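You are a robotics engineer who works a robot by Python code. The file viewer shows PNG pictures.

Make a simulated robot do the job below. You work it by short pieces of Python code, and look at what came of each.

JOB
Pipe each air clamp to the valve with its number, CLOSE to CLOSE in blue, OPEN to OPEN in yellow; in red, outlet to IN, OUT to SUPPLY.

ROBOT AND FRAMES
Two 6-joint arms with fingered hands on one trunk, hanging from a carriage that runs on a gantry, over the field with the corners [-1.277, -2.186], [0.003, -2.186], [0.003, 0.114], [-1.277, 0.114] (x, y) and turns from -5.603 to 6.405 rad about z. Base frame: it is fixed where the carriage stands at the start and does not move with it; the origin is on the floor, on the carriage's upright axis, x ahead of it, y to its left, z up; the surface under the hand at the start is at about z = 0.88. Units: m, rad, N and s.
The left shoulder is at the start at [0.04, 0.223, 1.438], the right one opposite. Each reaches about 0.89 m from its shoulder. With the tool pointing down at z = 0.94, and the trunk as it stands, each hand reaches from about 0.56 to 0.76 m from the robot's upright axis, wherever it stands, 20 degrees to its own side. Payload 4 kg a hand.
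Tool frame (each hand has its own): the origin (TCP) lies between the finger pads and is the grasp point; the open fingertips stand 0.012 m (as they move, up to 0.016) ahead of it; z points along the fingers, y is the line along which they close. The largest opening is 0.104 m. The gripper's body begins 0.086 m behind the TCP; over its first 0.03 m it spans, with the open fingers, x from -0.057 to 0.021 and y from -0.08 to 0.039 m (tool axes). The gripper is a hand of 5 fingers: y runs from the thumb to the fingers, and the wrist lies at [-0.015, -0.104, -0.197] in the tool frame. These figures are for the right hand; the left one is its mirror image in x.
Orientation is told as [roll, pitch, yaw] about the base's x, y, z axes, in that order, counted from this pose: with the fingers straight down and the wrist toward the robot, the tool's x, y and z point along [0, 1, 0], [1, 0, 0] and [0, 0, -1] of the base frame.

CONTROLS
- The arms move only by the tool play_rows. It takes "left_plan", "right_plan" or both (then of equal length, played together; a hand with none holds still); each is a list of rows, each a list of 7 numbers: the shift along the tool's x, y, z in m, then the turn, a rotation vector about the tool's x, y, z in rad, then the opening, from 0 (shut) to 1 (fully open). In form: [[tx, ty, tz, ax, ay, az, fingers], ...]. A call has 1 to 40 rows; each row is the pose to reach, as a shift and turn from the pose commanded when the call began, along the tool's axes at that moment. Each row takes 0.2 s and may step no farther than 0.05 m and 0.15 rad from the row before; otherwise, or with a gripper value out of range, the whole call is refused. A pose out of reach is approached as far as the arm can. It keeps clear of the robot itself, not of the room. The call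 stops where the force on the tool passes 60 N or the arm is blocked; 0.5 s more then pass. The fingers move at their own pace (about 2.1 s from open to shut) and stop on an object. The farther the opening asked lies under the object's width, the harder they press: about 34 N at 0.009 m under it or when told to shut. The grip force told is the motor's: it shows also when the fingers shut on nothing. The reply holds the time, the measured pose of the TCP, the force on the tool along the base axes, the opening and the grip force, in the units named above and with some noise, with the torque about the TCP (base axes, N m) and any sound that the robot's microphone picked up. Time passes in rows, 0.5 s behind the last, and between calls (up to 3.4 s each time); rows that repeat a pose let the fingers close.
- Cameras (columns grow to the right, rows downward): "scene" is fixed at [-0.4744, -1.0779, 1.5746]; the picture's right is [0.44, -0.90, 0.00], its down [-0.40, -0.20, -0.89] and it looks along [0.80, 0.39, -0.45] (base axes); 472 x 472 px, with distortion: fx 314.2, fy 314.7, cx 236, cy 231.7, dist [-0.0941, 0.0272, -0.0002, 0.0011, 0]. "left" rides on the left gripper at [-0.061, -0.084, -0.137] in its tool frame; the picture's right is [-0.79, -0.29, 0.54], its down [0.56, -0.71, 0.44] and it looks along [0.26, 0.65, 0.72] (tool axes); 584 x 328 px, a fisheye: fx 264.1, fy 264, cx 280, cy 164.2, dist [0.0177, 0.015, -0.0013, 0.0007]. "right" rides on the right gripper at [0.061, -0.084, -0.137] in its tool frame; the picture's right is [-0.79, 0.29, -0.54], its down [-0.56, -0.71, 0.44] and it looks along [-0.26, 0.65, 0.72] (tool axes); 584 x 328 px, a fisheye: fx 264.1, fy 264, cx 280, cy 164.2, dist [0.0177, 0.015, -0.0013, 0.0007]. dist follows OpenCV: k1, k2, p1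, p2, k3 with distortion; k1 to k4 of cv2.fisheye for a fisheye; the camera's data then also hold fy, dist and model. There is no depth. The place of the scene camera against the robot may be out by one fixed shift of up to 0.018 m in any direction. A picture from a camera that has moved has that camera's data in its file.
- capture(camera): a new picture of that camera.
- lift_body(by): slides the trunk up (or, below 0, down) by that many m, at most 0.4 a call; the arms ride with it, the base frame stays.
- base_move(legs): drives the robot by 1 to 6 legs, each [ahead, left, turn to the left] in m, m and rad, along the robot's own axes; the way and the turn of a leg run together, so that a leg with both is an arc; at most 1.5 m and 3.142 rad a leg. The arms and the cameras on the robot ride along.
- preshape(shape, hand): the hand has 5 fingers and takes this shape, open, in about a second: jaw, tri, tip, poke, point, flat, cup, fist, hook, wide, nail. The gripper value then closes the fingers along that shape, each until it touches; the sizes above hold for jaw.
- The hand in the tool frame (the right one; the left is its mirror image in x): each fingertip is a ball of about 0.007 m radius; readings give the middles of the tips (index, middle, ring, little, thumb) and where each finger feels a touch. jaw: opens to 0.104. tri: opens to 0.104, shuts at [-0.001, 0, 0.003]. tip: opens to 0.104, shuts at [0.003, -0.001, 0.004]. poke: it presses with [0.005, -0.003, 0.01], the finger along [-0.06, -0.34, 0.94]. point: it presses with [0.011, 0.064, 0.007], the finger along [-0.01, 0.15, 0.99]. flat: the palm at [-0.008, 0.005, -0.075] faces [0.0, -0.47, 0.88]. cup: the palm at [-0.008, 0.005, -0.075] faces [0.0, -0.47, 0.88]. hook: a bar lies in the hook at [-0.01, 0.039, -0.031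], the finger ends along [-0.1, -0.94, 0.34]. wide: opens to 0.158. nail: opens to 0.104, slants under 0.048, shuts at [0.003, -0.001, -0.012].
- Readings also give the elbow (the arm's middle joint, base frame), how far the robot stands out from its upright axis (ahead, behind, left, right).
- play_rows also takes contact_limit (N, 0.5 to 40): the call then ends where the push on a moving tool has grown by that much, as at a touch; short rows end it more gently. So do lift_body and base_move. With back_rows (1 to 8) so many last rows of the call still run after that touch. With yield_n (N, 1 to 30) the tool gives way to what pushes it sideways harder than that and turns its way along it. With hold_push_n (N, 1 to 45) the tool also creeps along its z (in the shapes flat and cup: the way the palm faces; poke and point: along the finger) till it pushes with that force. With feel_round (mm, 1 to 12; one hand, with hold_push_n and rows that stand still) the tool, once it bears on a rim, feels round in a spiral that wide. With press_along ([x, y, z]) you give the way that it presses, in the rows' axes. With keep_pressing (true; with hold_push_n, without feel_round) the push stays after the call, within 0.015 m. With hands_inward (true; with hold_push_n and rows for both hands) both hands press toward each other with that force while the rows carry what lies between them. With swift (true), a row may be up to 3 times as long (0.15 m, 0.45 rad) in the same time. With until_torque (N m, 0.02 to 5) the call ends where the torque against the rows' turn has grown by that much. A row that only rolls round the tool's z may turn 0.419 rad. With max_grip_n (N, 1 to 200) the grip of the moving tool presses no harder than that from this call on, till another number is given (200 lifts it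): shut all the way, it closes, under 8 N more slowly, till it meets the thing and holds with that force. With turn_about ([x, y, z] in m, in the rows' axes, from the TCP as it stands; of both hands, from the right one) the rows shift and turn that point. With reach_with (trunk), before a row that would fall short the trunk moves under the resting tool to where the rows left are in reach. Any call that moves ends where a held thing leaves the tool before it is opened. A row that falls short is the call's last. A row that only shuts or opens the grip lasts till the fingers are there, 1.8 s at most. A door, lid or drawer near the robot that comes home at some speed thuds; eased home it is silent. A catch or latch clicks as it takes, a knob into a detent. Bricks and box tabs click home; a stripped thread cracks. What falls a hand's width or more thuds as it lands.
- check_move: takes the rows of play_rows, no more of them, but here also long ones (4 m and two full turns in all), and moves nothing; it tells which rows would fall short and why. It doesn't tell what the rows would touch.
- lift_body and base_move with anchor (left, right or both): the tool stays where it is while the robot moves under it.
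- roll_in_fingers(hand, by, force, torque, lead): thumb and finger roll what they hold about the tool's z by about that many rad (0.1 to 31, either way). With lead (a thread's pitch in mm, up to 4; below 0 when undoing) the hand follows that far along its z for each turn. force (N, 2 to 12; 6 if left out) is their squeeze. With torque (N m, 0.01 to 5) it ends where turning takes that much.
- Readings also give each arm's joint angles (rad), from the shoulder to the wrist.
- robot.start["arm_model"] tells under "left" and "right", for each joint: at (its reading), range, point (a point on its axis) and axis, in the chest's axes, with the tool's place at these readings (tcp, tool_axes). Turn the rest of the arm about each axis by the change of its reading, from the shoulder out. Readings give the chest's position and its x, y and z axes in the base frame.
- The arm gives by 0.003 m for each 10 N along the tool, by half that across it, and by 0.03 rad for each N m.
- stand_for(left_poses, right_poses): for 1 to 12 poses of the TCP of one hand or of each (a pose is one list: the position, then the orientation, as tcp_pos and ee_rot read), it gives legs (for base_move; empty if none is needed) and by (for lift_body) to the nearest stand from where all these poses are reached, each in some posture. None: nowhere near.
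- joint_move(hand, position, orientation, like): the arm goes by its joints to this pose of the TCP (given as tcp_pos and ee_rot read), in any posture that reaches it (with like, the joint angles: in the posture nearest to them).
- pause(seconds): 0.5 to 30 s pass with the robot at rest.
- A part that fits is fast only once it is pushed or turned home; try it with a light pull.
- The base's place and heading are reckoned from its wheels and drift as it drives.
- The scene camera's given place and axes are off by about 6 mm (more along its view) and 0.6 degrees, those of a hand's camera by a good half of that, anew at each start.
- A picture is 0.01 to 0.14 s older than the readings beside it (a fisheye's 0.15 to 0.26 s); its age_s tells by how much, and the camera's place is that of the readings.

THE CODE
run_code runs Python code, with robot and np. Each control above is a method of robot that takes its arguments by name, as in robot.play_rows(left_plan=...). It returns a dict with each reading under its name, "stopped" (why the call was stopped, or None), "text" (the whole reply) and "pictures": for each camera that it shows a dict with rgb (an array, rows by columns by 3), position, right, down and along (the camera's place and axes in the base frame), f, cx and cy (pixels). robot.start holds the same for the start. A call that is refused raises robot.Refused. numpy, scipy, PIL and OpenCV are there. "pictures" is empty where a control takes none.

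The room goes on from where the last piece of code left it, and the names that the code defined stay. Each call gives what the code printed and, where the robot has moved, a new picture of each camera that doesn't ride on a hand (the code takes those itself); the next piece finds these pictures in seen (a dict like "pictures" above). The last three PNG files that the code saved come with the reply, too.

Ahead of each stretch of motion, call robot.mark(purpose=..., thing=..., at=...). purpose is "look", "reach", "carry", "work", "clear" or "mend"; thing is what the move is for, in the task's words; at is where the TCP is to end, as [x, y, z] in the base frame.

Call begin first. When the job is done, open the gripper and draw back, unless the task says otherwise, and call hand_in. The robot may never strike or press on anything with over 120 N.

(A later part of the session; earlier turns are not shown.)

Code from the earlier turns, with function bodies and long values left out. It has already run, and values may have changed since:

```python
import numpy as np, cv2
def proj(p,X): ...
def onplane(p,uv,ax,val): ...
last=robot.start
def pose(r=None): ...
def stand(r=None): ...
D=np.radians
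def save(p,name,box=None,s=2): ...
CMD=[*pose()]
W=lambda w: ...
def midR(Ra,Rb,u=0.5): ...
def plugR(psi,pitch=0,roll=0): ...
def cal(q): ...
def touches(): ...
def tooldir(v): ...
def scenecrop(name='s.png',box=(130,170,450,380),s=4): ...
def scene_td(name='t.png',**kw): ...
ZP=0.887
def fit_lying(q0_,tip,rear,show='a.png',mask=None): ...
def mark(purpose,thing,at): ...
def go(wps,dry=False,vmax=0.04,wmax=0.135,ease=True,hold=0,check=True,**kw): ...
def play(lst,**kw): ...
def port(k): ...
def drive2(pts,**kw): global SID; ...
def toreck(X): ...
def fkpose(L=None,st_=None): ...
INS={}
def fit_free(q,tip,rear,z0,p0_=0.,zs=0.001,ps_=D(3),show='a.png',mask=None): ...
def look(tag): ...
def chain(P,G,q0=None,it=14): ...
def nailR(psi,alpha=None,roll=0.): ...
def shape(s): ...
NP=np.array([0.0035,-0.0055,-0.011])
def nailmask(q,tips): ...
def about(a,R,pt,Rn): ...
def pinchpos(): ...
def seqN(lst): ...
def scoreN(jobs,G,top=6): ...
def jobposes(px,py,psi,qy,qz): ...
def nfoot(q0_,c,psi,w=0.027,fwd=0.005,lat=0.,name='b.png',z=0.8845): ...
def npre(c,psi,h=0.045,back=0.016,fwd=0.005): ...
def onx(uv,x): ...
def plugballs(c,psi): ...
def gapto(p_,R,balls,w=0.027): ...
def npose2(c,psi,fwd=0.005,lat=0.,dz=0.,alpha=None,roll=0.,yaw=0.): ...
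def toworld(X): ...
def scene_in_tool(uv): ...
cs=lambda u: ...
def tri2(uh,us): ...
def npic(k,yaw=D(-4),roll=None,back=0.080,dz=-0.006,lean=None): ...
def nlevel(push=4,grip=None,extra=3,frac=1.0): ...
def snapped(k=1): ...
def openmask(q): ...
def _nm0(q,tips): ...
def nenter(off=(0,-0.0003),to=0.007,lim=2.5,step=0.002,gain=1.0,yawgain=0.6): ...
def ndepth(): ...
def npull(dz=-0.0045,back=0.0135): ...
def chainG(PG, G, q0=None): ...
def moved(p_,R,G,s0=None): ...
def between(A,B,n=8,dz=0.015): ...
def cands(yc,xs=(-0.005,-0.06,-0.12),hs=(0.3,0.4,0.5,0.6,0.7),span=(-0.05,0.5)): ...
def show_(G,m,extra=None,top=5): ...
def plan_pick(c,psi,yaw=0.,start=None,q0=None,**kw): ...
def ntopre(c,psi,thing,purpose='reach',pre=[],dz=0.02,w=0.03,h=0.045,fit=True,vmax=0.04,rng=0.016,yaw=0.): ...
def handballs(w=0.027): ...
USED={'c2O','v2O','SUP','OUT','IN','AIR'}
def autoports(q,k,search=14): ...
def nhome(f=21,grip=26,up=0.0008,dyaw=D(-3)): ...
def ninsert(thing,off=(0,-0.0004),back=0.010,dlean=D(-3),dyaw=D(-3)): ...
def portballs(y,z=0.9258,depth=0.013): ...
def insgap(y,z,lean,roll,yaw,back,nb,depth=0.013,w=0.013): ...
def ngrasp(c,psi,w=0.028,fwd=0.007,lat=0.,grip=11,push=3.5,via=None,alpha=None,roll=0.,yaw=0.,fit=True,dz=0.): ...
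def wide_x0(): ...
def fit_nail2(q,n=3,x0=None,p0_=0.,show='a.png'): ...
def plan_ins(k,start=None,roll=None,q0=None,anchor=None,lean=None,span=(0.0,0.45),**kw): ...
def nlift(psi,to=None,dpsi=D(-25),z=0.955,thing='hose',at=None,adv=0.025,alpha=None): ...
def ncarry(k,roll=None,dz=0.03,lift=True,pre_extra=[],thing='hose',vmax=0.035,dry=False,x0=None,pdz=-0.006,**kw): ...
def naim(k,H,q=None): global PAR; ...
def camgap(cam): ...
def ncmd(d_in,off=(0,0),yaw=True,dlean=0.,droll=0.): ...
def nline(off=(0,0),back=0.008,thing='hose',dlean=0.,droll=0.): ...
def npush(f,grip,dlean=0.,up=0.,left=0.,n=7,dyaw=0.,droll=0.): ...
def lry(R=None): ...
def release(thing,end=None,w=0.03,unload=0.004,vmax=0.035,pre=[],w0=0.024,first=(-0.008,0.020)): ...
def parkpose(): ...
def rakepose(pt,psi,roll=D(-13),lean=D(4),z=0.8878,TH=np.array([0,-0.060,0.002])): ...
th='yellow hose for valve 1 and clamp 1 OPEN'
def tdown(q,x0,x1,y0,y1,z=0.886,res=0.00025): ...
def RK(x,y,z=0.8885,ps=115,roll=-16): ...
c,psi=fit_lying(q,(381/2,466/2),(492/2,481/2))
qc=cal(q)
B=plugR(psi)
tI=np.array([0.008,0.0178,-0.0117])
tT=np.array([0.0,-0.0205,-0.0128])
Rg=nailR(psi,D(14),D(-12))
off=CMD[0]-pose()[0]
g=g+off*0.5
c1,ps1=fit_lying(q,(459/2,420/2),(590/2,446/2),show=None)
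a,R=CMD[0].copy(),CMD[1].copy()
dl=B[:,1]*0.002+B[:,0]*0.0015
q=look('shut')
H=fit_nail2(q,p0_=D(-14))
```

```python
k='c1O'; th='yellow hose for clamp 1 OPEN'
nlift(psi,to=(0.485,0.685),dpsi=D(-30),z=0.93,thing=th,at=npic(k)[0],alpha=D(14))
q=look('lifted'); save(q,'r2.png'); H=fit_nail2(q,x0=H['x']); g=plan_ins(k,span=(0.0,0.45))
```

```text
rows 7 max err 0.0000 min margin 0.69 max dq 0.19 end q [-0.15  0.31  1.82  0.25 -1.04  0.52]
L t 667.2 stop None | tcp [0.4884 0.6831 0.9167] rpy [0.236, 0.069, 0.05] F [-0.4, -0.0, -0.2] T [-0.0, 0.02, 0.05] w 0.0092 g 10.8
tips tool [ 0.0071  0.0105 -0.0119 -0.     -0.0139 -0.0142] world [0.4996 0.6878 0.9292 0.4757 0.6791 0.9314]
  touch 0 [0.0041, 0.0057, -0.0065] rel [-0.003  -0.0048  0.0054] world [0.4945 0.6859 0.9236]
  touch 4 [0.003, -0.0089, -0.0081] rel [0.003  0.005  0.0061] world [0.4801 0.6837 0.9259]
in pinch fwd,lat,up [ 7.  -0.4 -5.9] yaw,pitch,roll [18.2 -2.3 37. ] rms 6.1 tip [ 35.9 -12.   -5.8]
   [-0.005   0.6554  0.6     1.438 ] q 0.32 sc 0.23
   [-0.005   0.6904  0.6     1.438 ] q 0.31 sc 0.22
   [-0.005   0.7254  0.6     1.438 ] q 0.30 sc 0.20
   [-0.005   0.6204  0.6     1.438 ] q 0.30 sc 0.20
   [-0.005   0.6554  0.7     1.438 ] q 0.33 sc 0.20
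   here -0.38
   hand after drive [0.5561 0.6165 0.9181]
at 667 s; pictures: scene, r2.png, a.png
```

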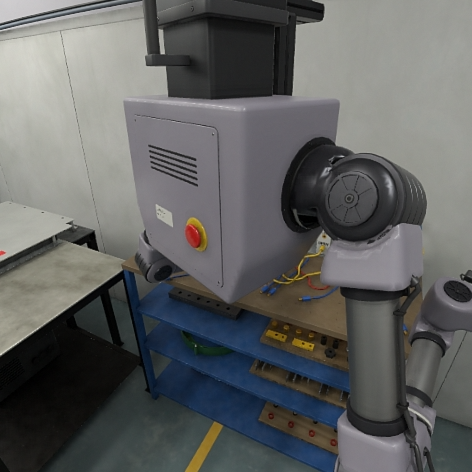

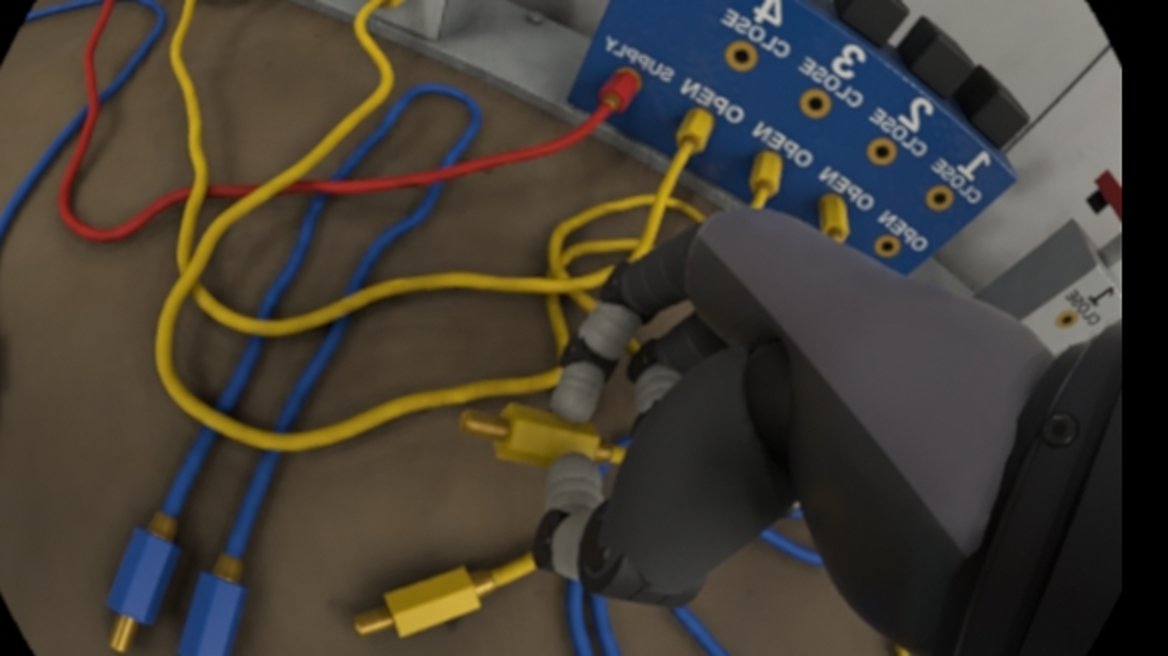

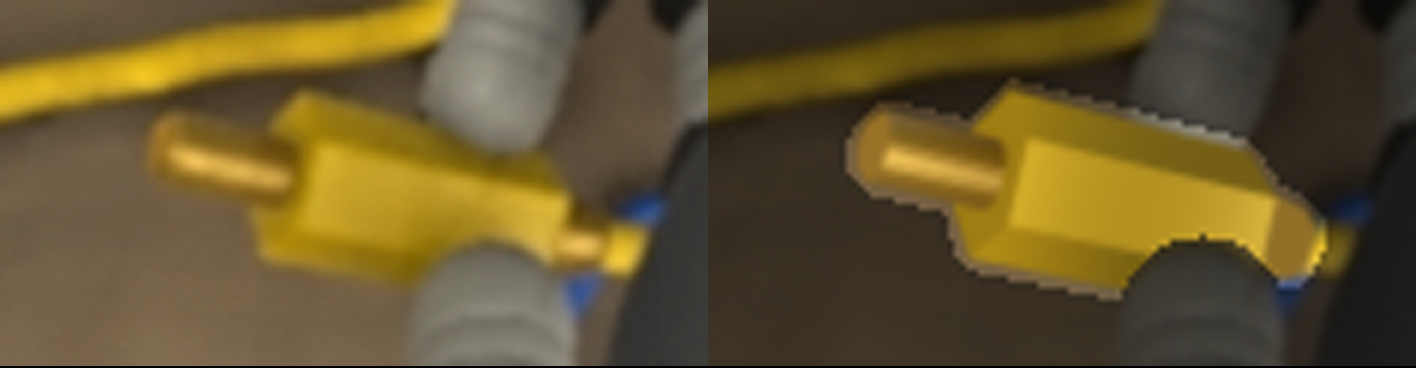

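```python
mark('carry',th,npic(k)[0]); drive2([(-0.008,0.645,0.6)]); touches(); assert last['right_width']>0.004
q,H=ncarry(k,lift=False,dz=0.02,thing=th,x0=H['x'],lean=D(17),vmax=0.028,pdz=-0.003)
q,H=naim(k,H,q)
```

```text
L t 669.2 stop None | tcp [0.5529 0.605  0.9164] rpy [0.236, 0.07, 0.267] F [-0.7, 0.3, -0.2] T [-0.0, 0.0, 0.02] w 0.0092 g 11.2
stand [-0.0095  0.6455  0.603   1.4393]
tips tool [ 0.0071  0.0105 -0.0119 -0.0002 -0.0138 -0.0132] world [0.5628 0.612  0.9289 0.5413 0.5984 0.9301]
  touch 0 [0.003, 0.0065, -0.0068] rel [-0.0041 -0.004   0.0051] world [0.5593 0.6081 0.9232]
  touch 4 [0.0027, -0.0098, -0.008] rel [0.0029 0.004  0.0052] world [0.5438 0.6033 0.9255]
route [0. 0. 0. 0. 0. 0.] q min 0.31 len 0.25 rows 18 clear 0.022
rows 18 max err 0.0000 min margin 0.31 max dq 0.16 end q [ 0.1   0.48  1.33 -0.05 -1.7   2.5 ]
L t 673.5 stop None | tcp [0.6297 0.3723 0.9121] rpy [0.276, 0.119, -1.907] F [0.3, 1.5, 0.6] T [-0.0, 0.02, -0.03] w 0.0091 g 11.2
    right_mean force : [-0.27, 0.74, -0.03]
tips tool [ 0.0071  0.0105 -0.0119  0.0015 -0.0138 -0.0125] world [0.6291 0.3598 0.9241 0.6319 0.3845 0.9261]
  touch 0 [0.0025, 0.0057, -0.0059] rel [-0.0046 -0.0048  0.006 ] world [0.6283 0.366  0.9177]
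  touch 4 [0.0016, -0.0092, -0.0084] rel [0.0001 0.0046 0.0041] world [0.6317 0.3802 0.9217]
in pinch fwd,lat,up [ 6.7 -0.4 -5.7] yaw,pitch,roll [10.3 -3.8 35.1] rms 4.7 tip [37.3 -7.2 -4.3]
   world dir [ 0.959  -0.1738  0.2239]
   c1O [143.7 209.7] shift [-6.3  2. ] score 7.1
   c1C [121.3 167.4] shift [-9.2  1.6] score 8.6
   tip - port (in, left, up) mm [-49.9 -11.5   0.6]
   world yaw,pitch [-10.4  13. ] e [-0.  -0.  -0.9 -0.5 -0.3 -0. ] stand [-1.   0.3  0.9]
at 673 s; pictures: scene, r2.png, a.png, b.png
```

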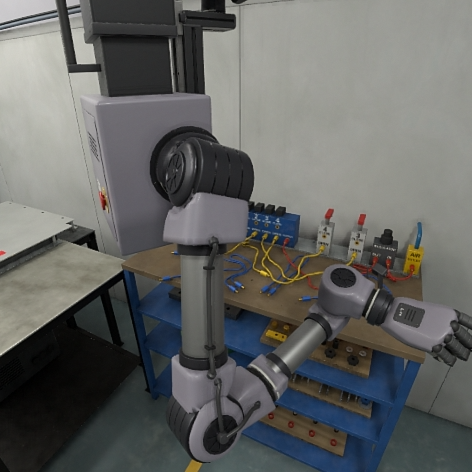

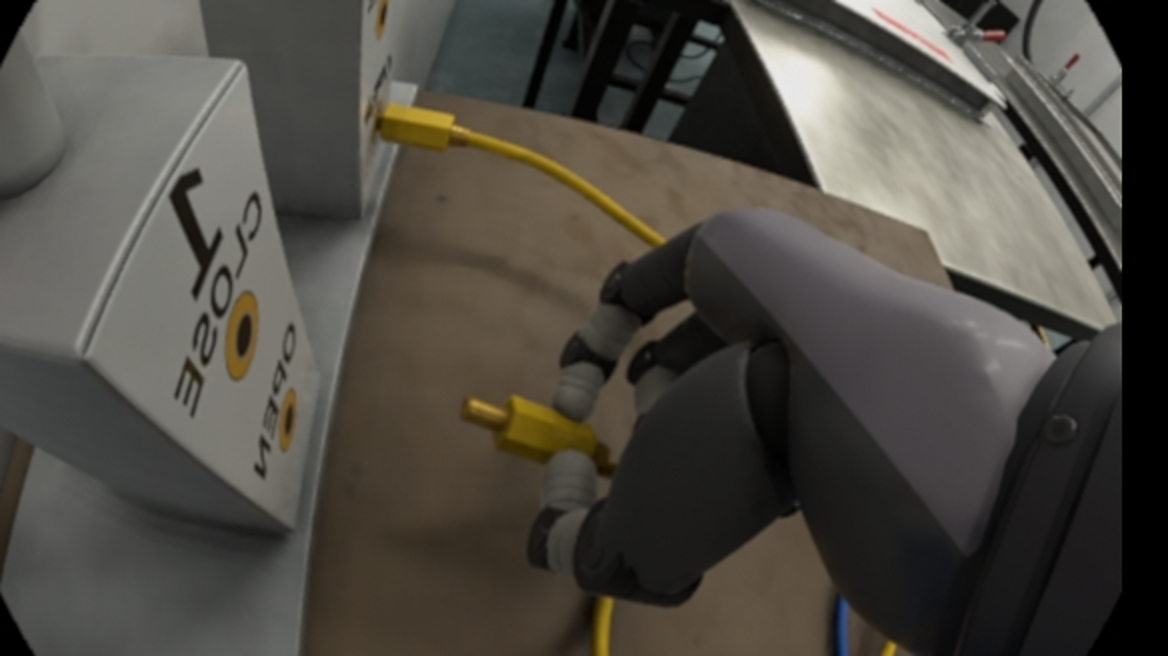

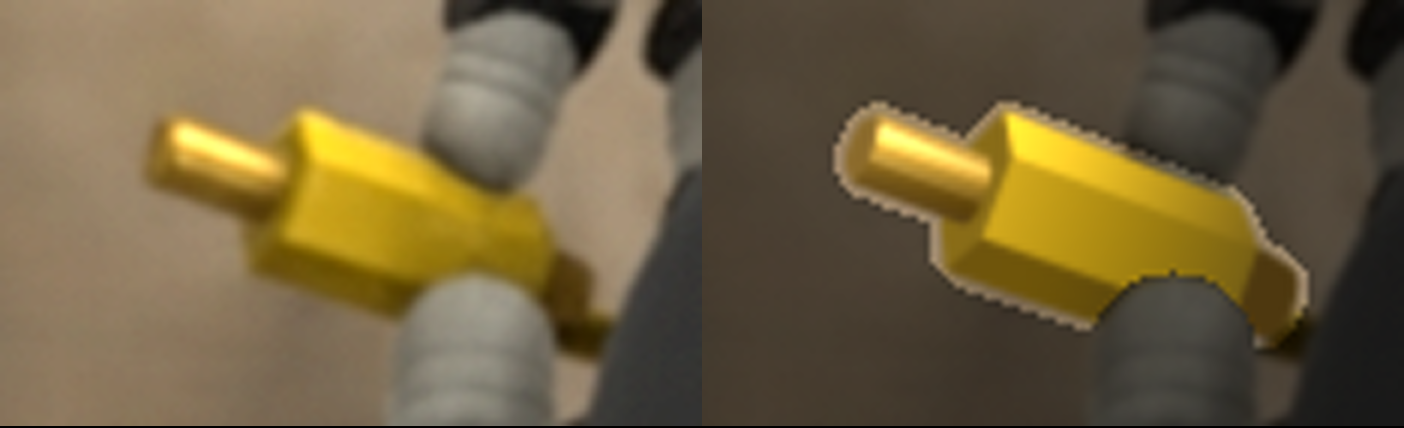

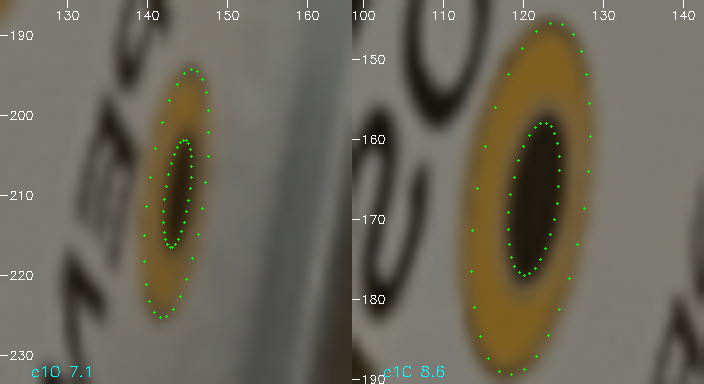

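```python
q,H=nline(off=(0,-0.0004),back=0.009,thing=th,dlean=D(-3)); print(lry()); touches()
```

```text
L t 674.6 stop None | tcp [0.6687 0.376  0.9125] rpy [0.225, 0.097, -1.736] F [0.2, 0.6, 0.7] T [0.03, 0.01, -0.0] w 0.009 g 11.2
in pinch fwd,lat,up [ 6.6 -0.1 -5.4] yaw,pitch,roll [ 9.7 -5.  34.6] sd [0.3 0.4] rms 4.0 tip [37.  -7.1 -3.8]
   world yaw,pitch [-0.7  8.6]
   tip - port (in, left, up) mm [-9.9 -0.3 -1.1]
[ 6.1 13.9  1.8]
tips tool [ 0.0071  0.0105 -0.0119  0.0015 -0.0138 -0.0125] world [0.671  0.3637 0.9246 0.6695 0.3886 0.9263]
  touch 0 [0.0025, 0.0056, -0.0053] rel [-0.0046 -0.0049  0.0066] world [0.6689 0.3697 0.9177]
  touch 4 [0.0022, -0.0088, -0.0095] rel [0.0007 0.005  0.003 ] world [0.67   0.3837 0.9231]
at 675 s; pictures: scene, r2.png, a.png
```

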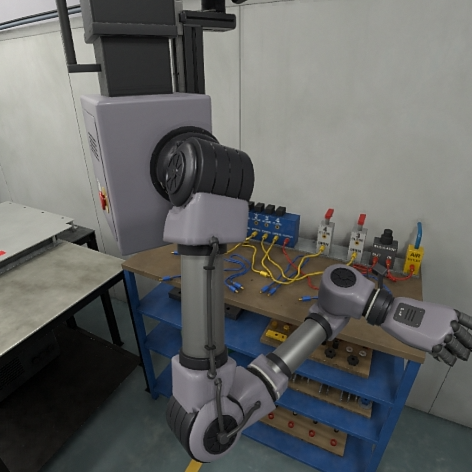

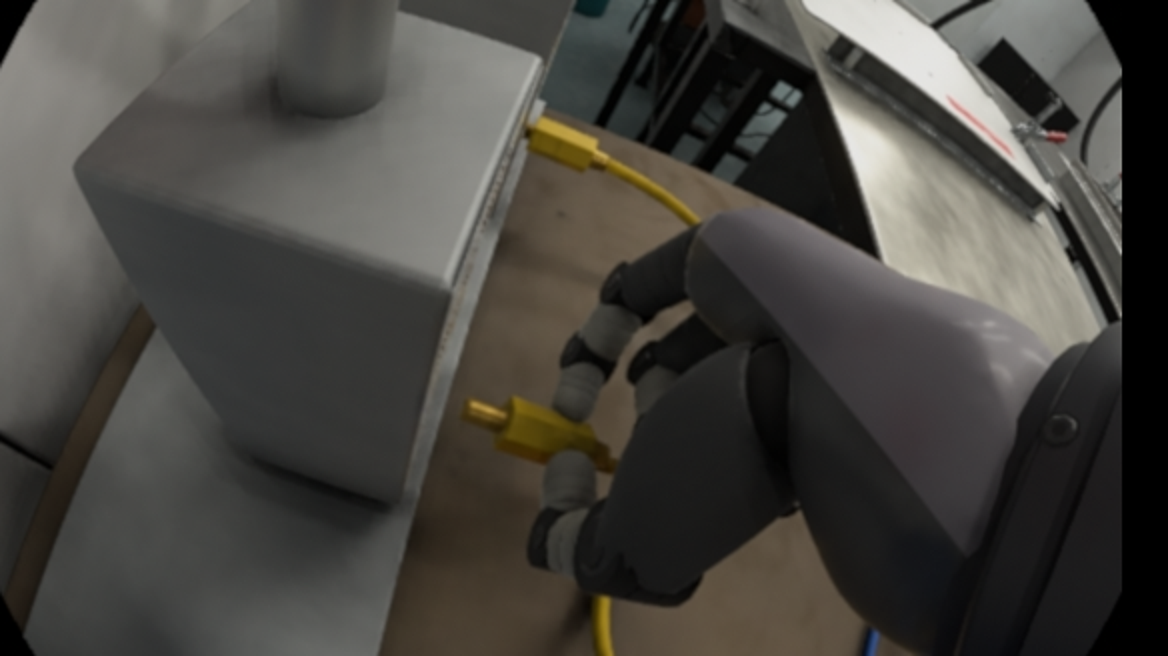

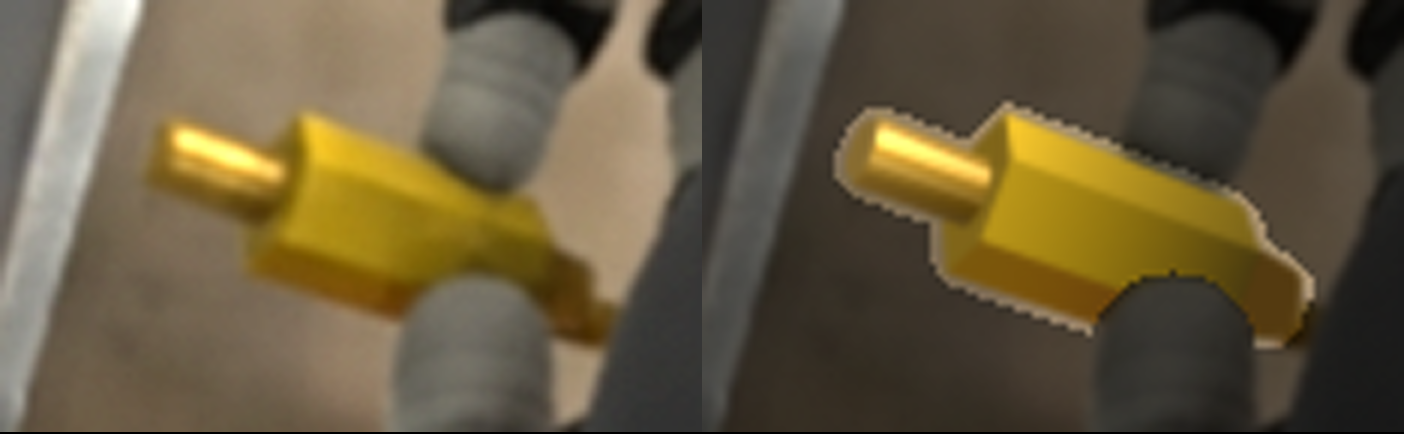

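```python
o=nenter(off=(0,-0.0003)); pinchpos()
if o[0]>1.8:
    nlevel(grip=9,extra=2,frac=0.95); d=ndepth(); touches()
    if d>2.6:
        npush(11,15,dlean=D(2),dyaw=D(-7),up=0.0005,n=7); ndepth(); touches(); print(lry())
```

```text
L t 676.8 stop stopped in row 9 (left hand): the force on the tool changed by as much as was asked; the commanded pose now lies on the row's line, as far along as the tool got | tcp [0.6806 0.3752 0.9116] rpy [0.226, 0.098, -1.73] F [-1.0, -0.6, 0.0] T [0.04, -0.02, 0.01] w 0.0085 g 10.8
    stopped in row 9 (left hand) : the force on the tool changed by as much as was asked; the commanded pose now lies on the row's line, as far along as the tool got
   tip - port (in, left, up) mm [ 2.7 -0.3 -0.1]
   pinch - port: by TCP [-30.6  -3.1  -1.3] by joints [-32.4  -0.    0. ] tips x [ 7.1 -0.5]
   rise 5.1 side 0.1
L t 678.3 stop None | tcp [0.6823 0.3763 0.916 ] rpy [0.223, 0.099, -1.731] F [-3.0, -1.1, -0.9] T [0.04, -0.01, -0.03] w 0.0083 g 8.2
    right_mean force : [-2.41, -1.15, -1.7]
   pinch - port: by TCP [-28.9  -2.    3.1] by joints [-29.7   0.6   5. ] tips x [ 7.1 -0.5]
   depth ~3.4 mm at 3.0 N
tips tool [ 0.0071  0.0105 -0.0119 -0.0005 -0.0141 -0.0126] world [0.6847 0.364  0.9281 0.6811 0.3895 0.9295]
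  touch 0 [0.0096, 0.0048, -0.0054] rel [ 0.0025 -0.0057  0.0065] world [0.6895 0.3696 0.9229]
  touch 4 [0.0001, -0.0093, -0.0082] rel [0.0006 0.0048 0.0044] world [0.682  0.3849 0.9249]
L t 679.9 stop None | tcp [0.6873 0.3759 0.9162] rpy [0.257, 0.102, -1.848] F [-7.9, 1.5, -0.3] T [0.02, -0.05, 0.04] w 0.0079 g 15.0
    right_mean force : [-6.28, 1.65, -0.81]
   pinch - port: by TCP [-24.5  -1.8   3.4] by joints [-24.3   1.5   6.2] tips x [ 7.1 -1.3]
   depth ~7.9 mm at 7.9 N
tips tool [ 0.0071  0.0092 -0.0116 -0.0013 -0.0138 -0.0132] world [0.6882 0.3647 0.9282 0.6863 0.3891 0.93  ]
  touch 0 [0.0051, 0.0048, -0.0069] rel [-0.002  -0.0044  0.0047] world [0.6888 0.3697 0.9236]
  touch 4 [0.0012, -0.0092, -0.0067] rel [0.0025 0.0046 0.0065] world [0.6891 0.3842 0.9239]
[-0.4 15.7  1.6]
at 680 s; pictures: scene
```

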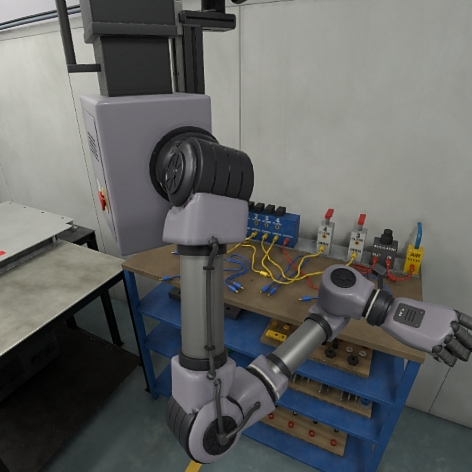

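```python
npush(21,26,dlean=D(3),dyaw=D(-11),up=0.0003,left=0.0008,n=9); d2=ndepth(); touches(); print(lry(),snapped())
```

```text
L t 682.4 stop None | tcp [0.698  0.3757 0.9156] rpy [0.31, 0.115, -2.036] F [-9.6, 0.8, -0.9] T [0.04, -0.06, -0.02] w 0.0056 g 25.6
    right_mean force : [-15.1, 1.65, 0.4]
    heard : snap
   pinch - port: by TCP [-17.4  -1.8   1.3] by joints [-17.4   0.7   4.1] tips x [ 6.4 -6.7]
   depth ~14.4 mm at 9.6 N
tips tool [ 0.0064  0.0092 -0.0105 -0.0067 -0.0108 -0.0135] world [0.6959 0.365  0.9264 0.6929 0.3889 0.9276]
  touch 0 [0.0031, 0.0062, -0.0065] rel [-0.0033 -0.003   0.004 ] world [0.6957 0.369  0.922 ]
  touch 4 [-0.0047, -0.0076, -0.008] rel [0.002  0.0032 0.0055] world [0.6949 0.3849 0.9226]
[-11.4  18.8   1.5] True
at 682 s; pictures: scene
```

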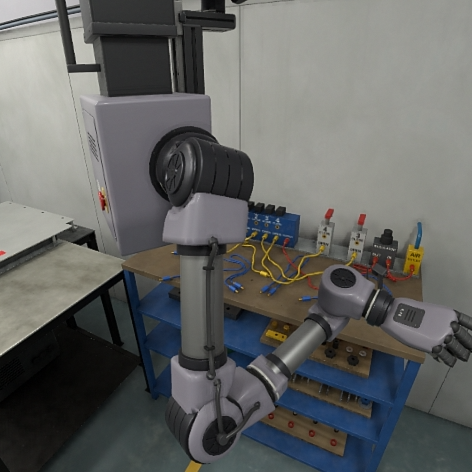

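```python
npull(dz=-0.004,back=0.0145); print(np.array(last['right_ft_force'])@INS['n']); ndepth(); touches()
```

```text
L t 684.1 stop None | tcp [0.6972 0.3769 0.9177] rpy [0.316, 0.121, -2.028] F [5.8, 1.3, -0.2] T [0.03, 0.03, 0.07] w 0.0042 g 25.7
    right_mean force : [5.98, 0.92, -1.54]
   pinch - port: by TCP [-17.1  -0.5   3.5] by joints [-20.9   1.5   3. ] tips x [ 6.4 -4.9]
5.803943968922402
   depth ~14.1 mm at -5.8 N
tips tool [ 0.0064  0.0092 -0.0105 -0.0049 -0.0122 -0.013 ] world [0.6951 0.3662 0.9285 0.6942 0.3904 0.9299]
  touch 0 [0.0025, 0.0061, -0.0066] rel [-0.0039 -0.0031  0.0039] world [0.6944 0.3706 0.924 ]
  touch 4 [-0.0019, -0.0083, -0.0072] rel [0.003  0.0039 0.0058] world [0.6969 0.3854 0.9249]
at 684 s; pictures: scene
```

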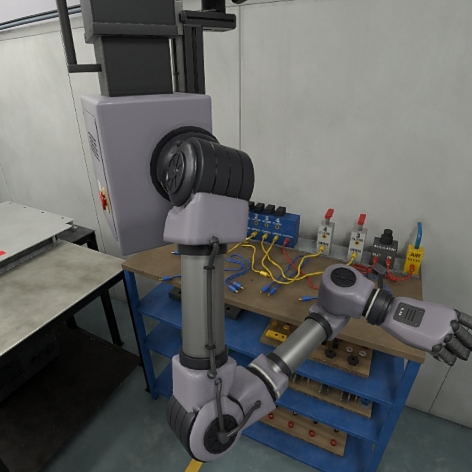

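```python
USED.add('c1O'); X2,n2=port('c2O')
def atport(k,back,up=0.,yaw=-4,lean=18,roll=2):
    X,n=port(k); R=nailR(np.arctan2(n[1],n[0])+D(yaw),D(lean),D(roll)); return X-n*back+[0,0,up]-R@NP,R
G=np.array([stand(),[-0.008,0.56,0.6,1.438],[-0.008,0.52,0.6,1.438]])
m,Q=chain([atport('c2O',0.065,0.03),atport('c2O',0.026),atport('c2O',0.014,yaw=-15)],G); print(m)
```

```text
[[0.4368 0.2961 0.2487]
 [0.3643 0.4026 0.4022]
 [0.2306 0.2936 0.2947]]
at 684 s; pictures: none, as the robot has not moved
```

```python
e=atport('c2O',0.065,0.03); a,R=CMD[0].copy(),CMD[1].copy()
q=release('yellow hose, clamp 1 OPEN',(*e,W(0.03)),unload=0.004,pre=[(a+[-0.04,-0.03,0.04],midR(R,e[1],0.4),W(0.03))],vmax=0.035)
q=look('c2O'); save(q,'r2.png')
```

```text
rows 9 max err 0.0000 min margin 0.22 max dq 0.20 end q [-0.08  0.81  1.34  0.28 -1.56  2.52]
L t 686.6 stop None | tcp [0.6533 0.2416 0.9455] rpy [0.297, 0.116, -1.906] F [1.0, -0.4, -0.1] T [-0.0, -0.01, -0.01] w 0.0302 g 0.1
at 687 s; pictures: scene, r2.png
```

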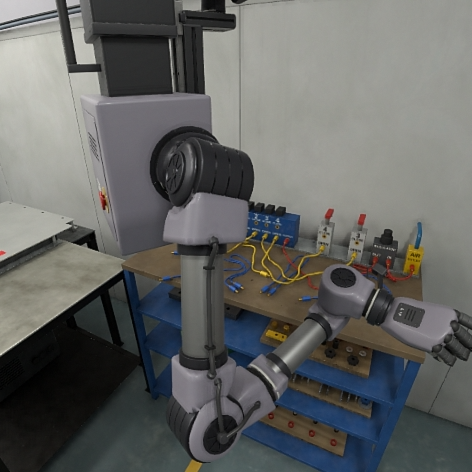

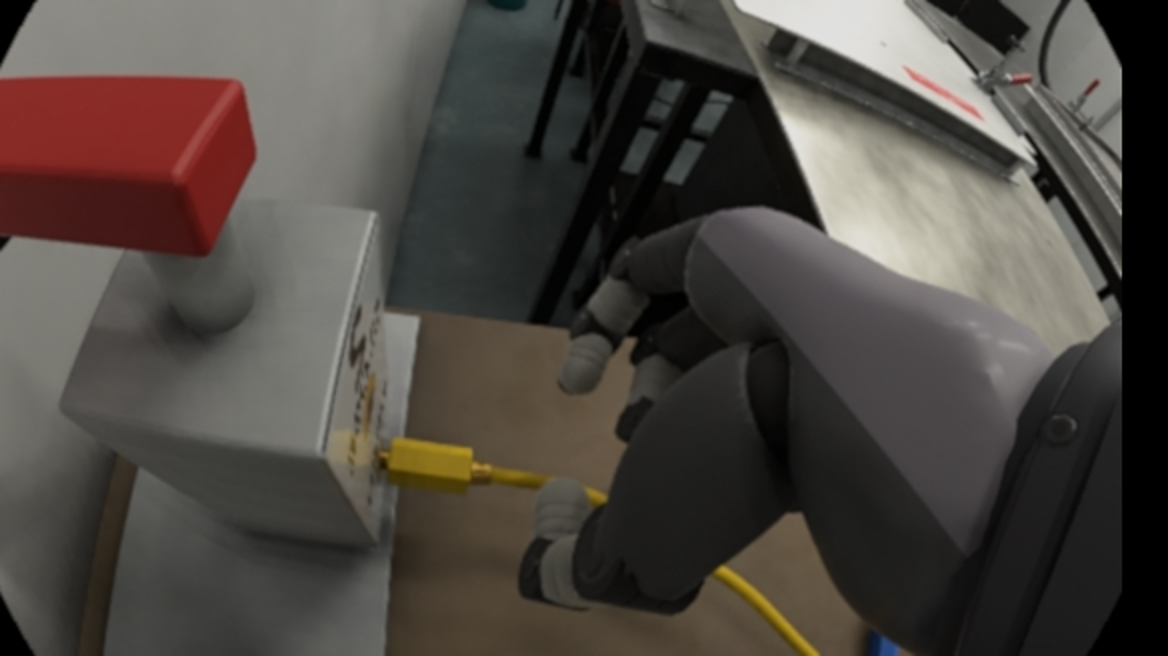

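```python
X2,n2=port('c2O'); cf,pf,ptf,rf=fit_free(q,(352/2,458/2),(472/2,471/2),X2[2]-0.001,p0_=D(2),zs=0.001,ps_=D(2)); print(X2,n2,(cf-X2)*1000, np.degrees(pf))
print(proj(cal(q),X2)*2, proj(cal(q),port('c2C')[0])*2); save(q,'s.png',(160,180,270,260),9)
```

```text
free [0.6955 0.2446] z 0.9240 psi,pitch,roll [-1.6  2.2 55.1] rms 7.0
[0.7144 0.2467 0.9257] [1.     0.0015 0.    ] [-18.9566  -2.1733  -1.6715] -1.588634541117628
[373.907  463.7744] [361.0401 412.3512]
at 687 s; pictures: a.png, s.png
```

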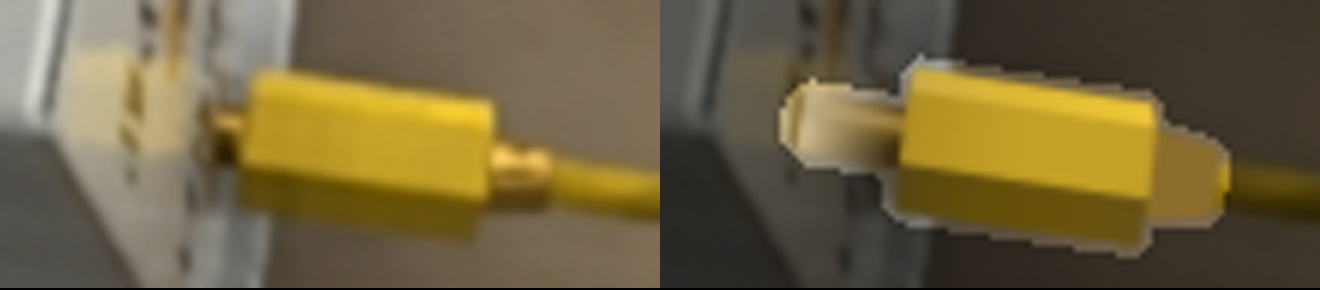

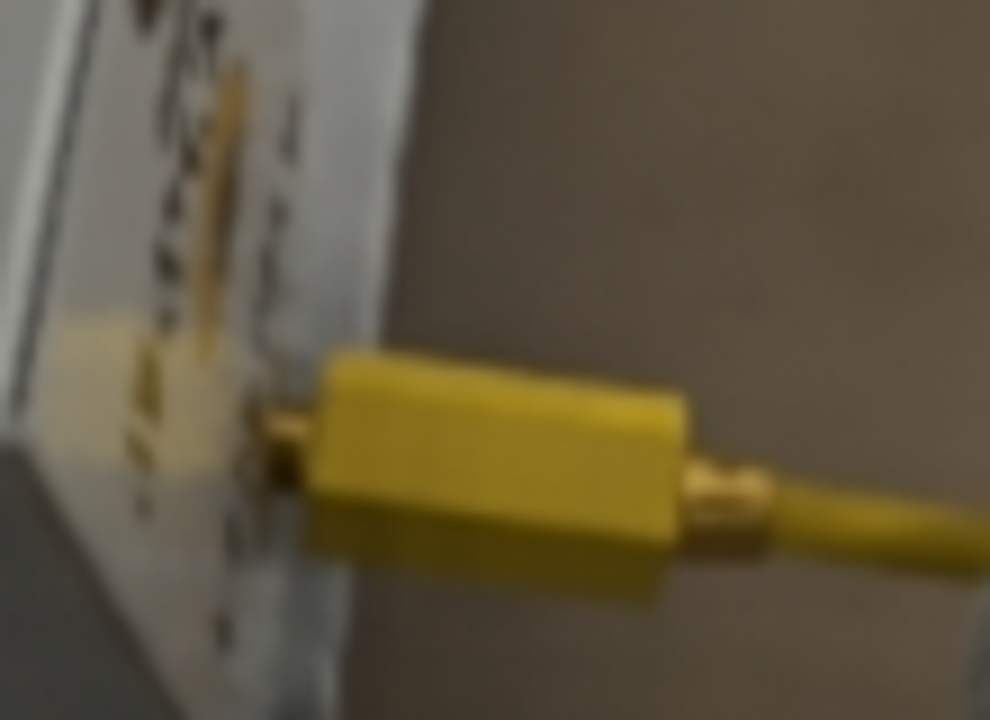

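```python
th='yellow hose, clamp 2 OPEN'; PC=np.array([0.0033,-0.002,-0.0118])
Rg=nailR(D(-7),D(18),D(1)); pt=cf+np.array([-0.0075,0.0002,0.0003]); g=pt-Rg@PC+(CMD[0]-pose()[0])*[0.5,0.5,0.5]
mark('reach',th,g); go([(g+[-0.008,0,0.014],Rg,W(0.028)),(g,Rg,W(0.026))],vmax=0.018,hold=1); touches()
a,R=CMD[0].copy(),CMD[1].copy(); play([(a,R,0.0)]*5,max_grip_n=16,yield_n=1); touches()
a,R=pose(); f_,Rf=fkpose(); Xt=R.T@(cf+[0.019,0,0.0007]-a)
INS.update(k='c2O',X=f_+Rf@Xt,n=Rf@R.T@n2,z=Rf@R.T@np.array([0,0,1.]),st=stand()); INS['l']=np.cross(INS['z'],INS['n'])
q=look('shut'); save(q,'r2.png')
```

```text
rows 5 max err 0.0000 min margin 0.34 max dq 0.13 end q [ 0.22  0.67  0.93  0.08 -1.43  2.41]
L t 688.1 stop None | tcp [0.6923 0.2434 0.9142] rpy [0.302, 0.103, -1.953] F [-0.2, -0.0, 0.4] T [-0.0, -0.02, -0.0] w 0.0253 g 0.1
tips tool [ 0.0082  0.0187 -0.0117  0.0015 -0.0207 -0.0127] world [0.6889 0.2232 0.9258 0.6973 0.2622 0.9288]
L t 690.7 stop None | tcp [0.6922 0.2435 0.914 ] rpy [0.302, 0.103, -1.961] F [0.3, 0.2, 0.4] T [-0.0, 0.04, -0.0] w 0.0077 g 11.5
    right_mean force : [0.42, 0.15, -0.06]
tips tool [ 0.0069  0.0082 -0.0105 -0.0009 -0.0168 -0.013 ] world [0.6918 0.2335 0.9252 0.6937 0.2596 0.9278]
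  touch 0 [0.0046, 0.0028, -0.0095] rel [-0.0023 -0.0054  0.001 ] world [0.6922 0.2393 0.9241]
  touch 4 [0.0009, -0.0126, -0.0112] rel [0.0018 0.0042 0.0018] world [0.6943 0.255  0.9262]
at 691 s; pictures: scene, r2.png
```

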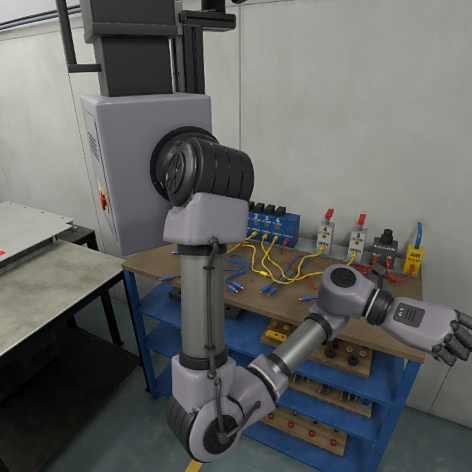

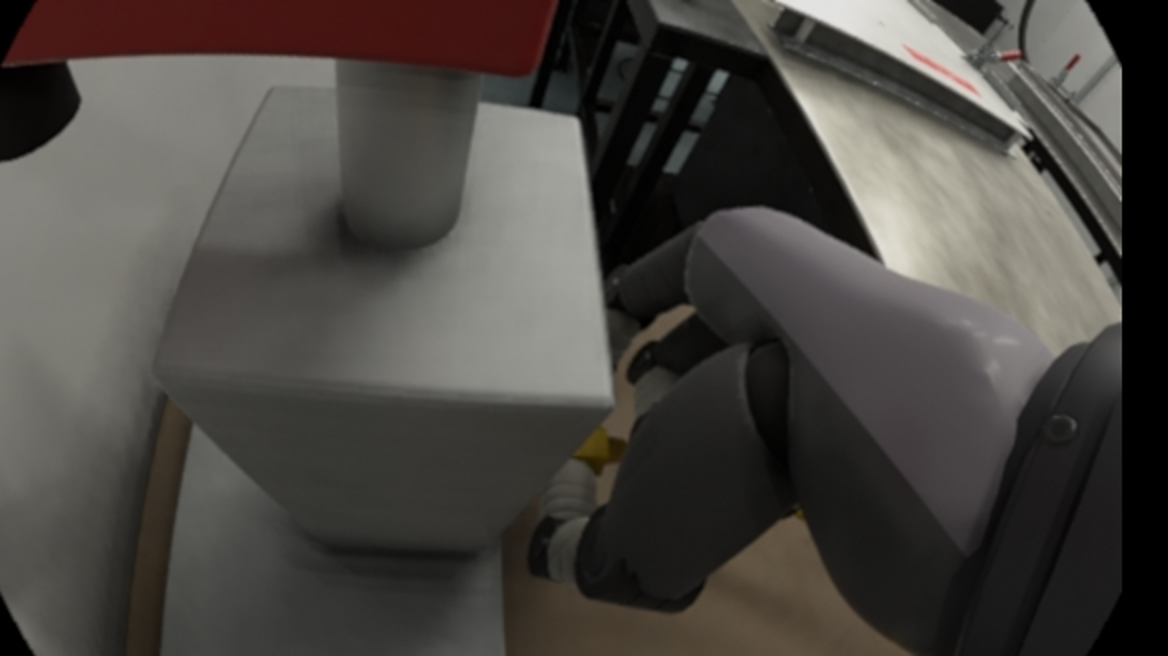

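```python
INS['H']=dict(x=np.array([0.006,0,-0.001,0,0,0])); mark('work',th,pose()[0]+[0.005,0,0]); pinchpos()
npush(21,26,dlean=D(1),dyaw=D(-6),up=0.0005,n=9); ndepth(); touches(); print(lry(),snapped())
```

```text
pinch - port: by TCP [-18.2  -0.6   1. ] by joints [-21.7   2.    1.8] tips x [ 6.9 -0.9]
L t 692.8 stop None | tcp [0.7022 0.2439 0.9118] rpy [0.311, 0.107, -2.067] F [-17.1, 1.2, 2.8] T [0.01, -0.22, -0.05] w 0.0069 g 26.5
    right_mean force : [-15.82, 2.15, 3.47]
    heard : snap
   pinch - port: by TCP [-11.2  -0.4   0.1] by joints [-11.2   0.7   2.9] tips x [ 7.6 -6. ]
   depth ~18.6 mm at 17.1 N
tips tool [ 0.0076  0.0071 -0.0132 -0.006  -0.0127 -0.0146] world [0.7009 0.2348 0.9258 0.6986 0.2587 0.9252]
  touch 0 [0.0038, 0.0037, -0.011] rel [-0.0038 -0.0034  0.0022] world [0.7001 0.2395 0.923 ]
  touch 4 [-0.0019, -0.0094, -0.0121] rel [0.0041 0.0033 0.0025] world [0.7012 0.2537 0.9237]
[-13.2  18.8   1.1] True
at 693 s; pictures: scene
```

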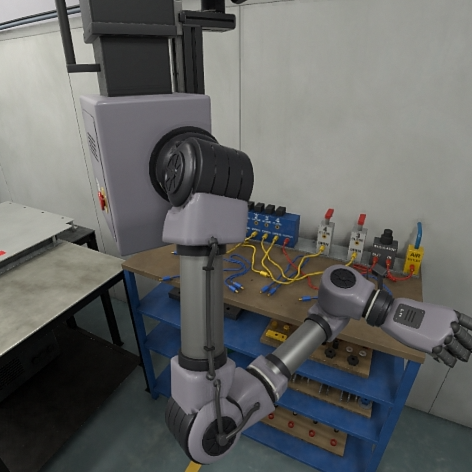

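```python
npull(dz=-0.004,back=0.0145); print(np.array(last['right_ft_force'])@INS['n']); ndepth()
qc=scene_td('t.png',x0=0.25,x1=0.8,y0=-0.4,y1=-1.1,res=0.0006); scenecrop('s.png',(210,200,350,320),8); print(stand())
```

```text
L t 693.9 stop None | tcp [0.6987 0.2449 0.9131] rpy [0.32, 0.112, -2.059] F [7.1, 0.3, 2.1] T [-0.0, 0.06, -0.01] w 0.0059 g 25.8
    right_mean force : [6.02, -0.38, 1.47]
   pinch - port: by TCP [-13.9   0.2   0.4] by joints [-17.1   2.3  -0. ] tips x [ 6.8 -3.8]
7.095871294448934
   depth ~17.6 mm at -7.1 N
[-0.0093  0.6451  0.603   1.438 ]
at 694 s; pictures: scene, t.png, s.png
```

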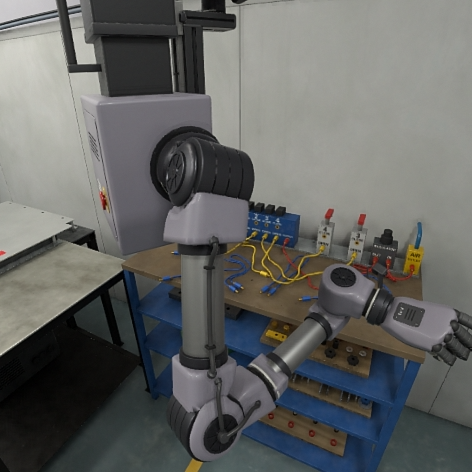

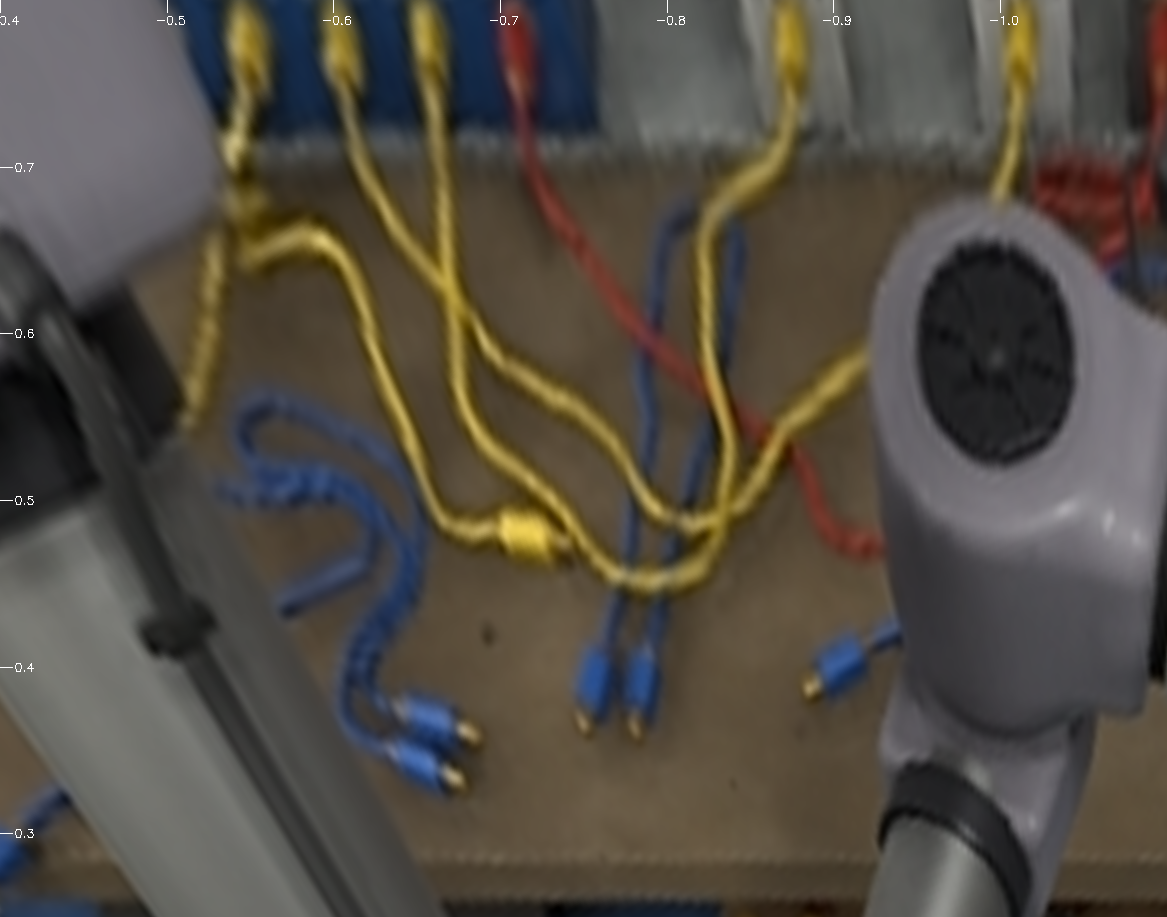

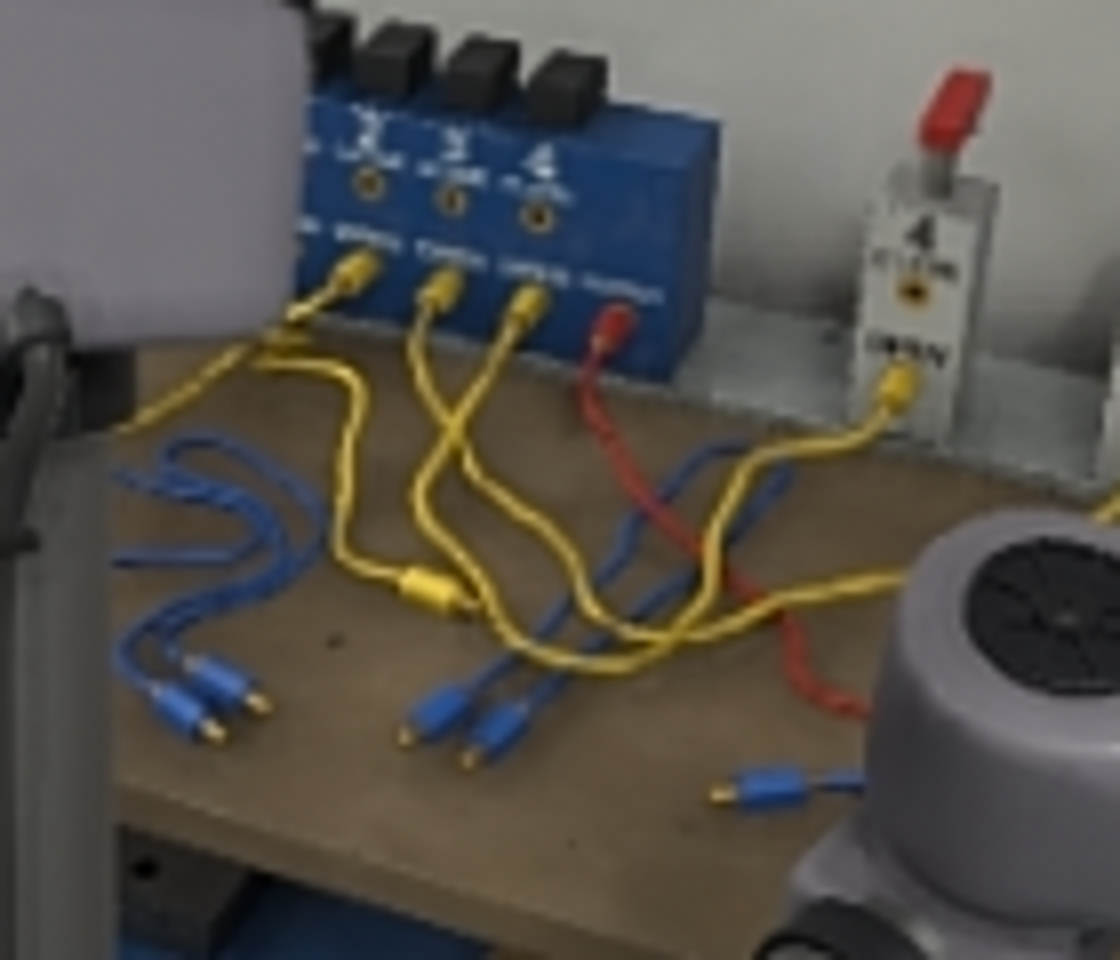

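```python
USED.add('c2O')
q=release('yellow hose, clamp 2 OPEN',(np.array([0.55,0.36,1.0]),nailR(D(50),D(12),0),W(0.03)),unload=0.002,vmax=0.04)
c=toreck([0.478,-0.717,ZP]); g=plan_pick(c,D(105),0.); print(c,g)
```

```text
rows 13 max err 0.0020 min margin 0.29 max dq 0.24 end q [-0.86  1.3   2.11  0.26 -1.28  2.56]
L t 699.0 stop None | tcp [0.5591 0.3562 1.0005] rpy [0.208, 0.055, -1.0] F [0.1, -0.0, -0.5] T [-0.03, -0.03, -0.0] w 0.0302 g 0.0
    right hand out of reach, approached as far as the arm can : row 15 (row 15: the arm can't take that pose from this posture; short by 0.005 m and 0.035 rad)
   [-0.005   0.9128  0.6     1.438 ] q -0.11 sc -0.20
   [-0.06    0.8778  0.7     1.438 ] q -0.11 sc -0.20
   [-0.005   0.9128  0.603   1.438 ] q -0.12 sc -0.20
   [-0.06    0.9478  0.6     1.438 ] q -0.13 sc -0.22
   [-0.12    0.9128  0.7     1.438 ] q -0.13 sc -0.22
   here -1.50
[0.4789 0.7178 0.887 ] [-0.005   0.9128  0.6     1.438 ]
at 699 s; pictures: scene, r2.png
```

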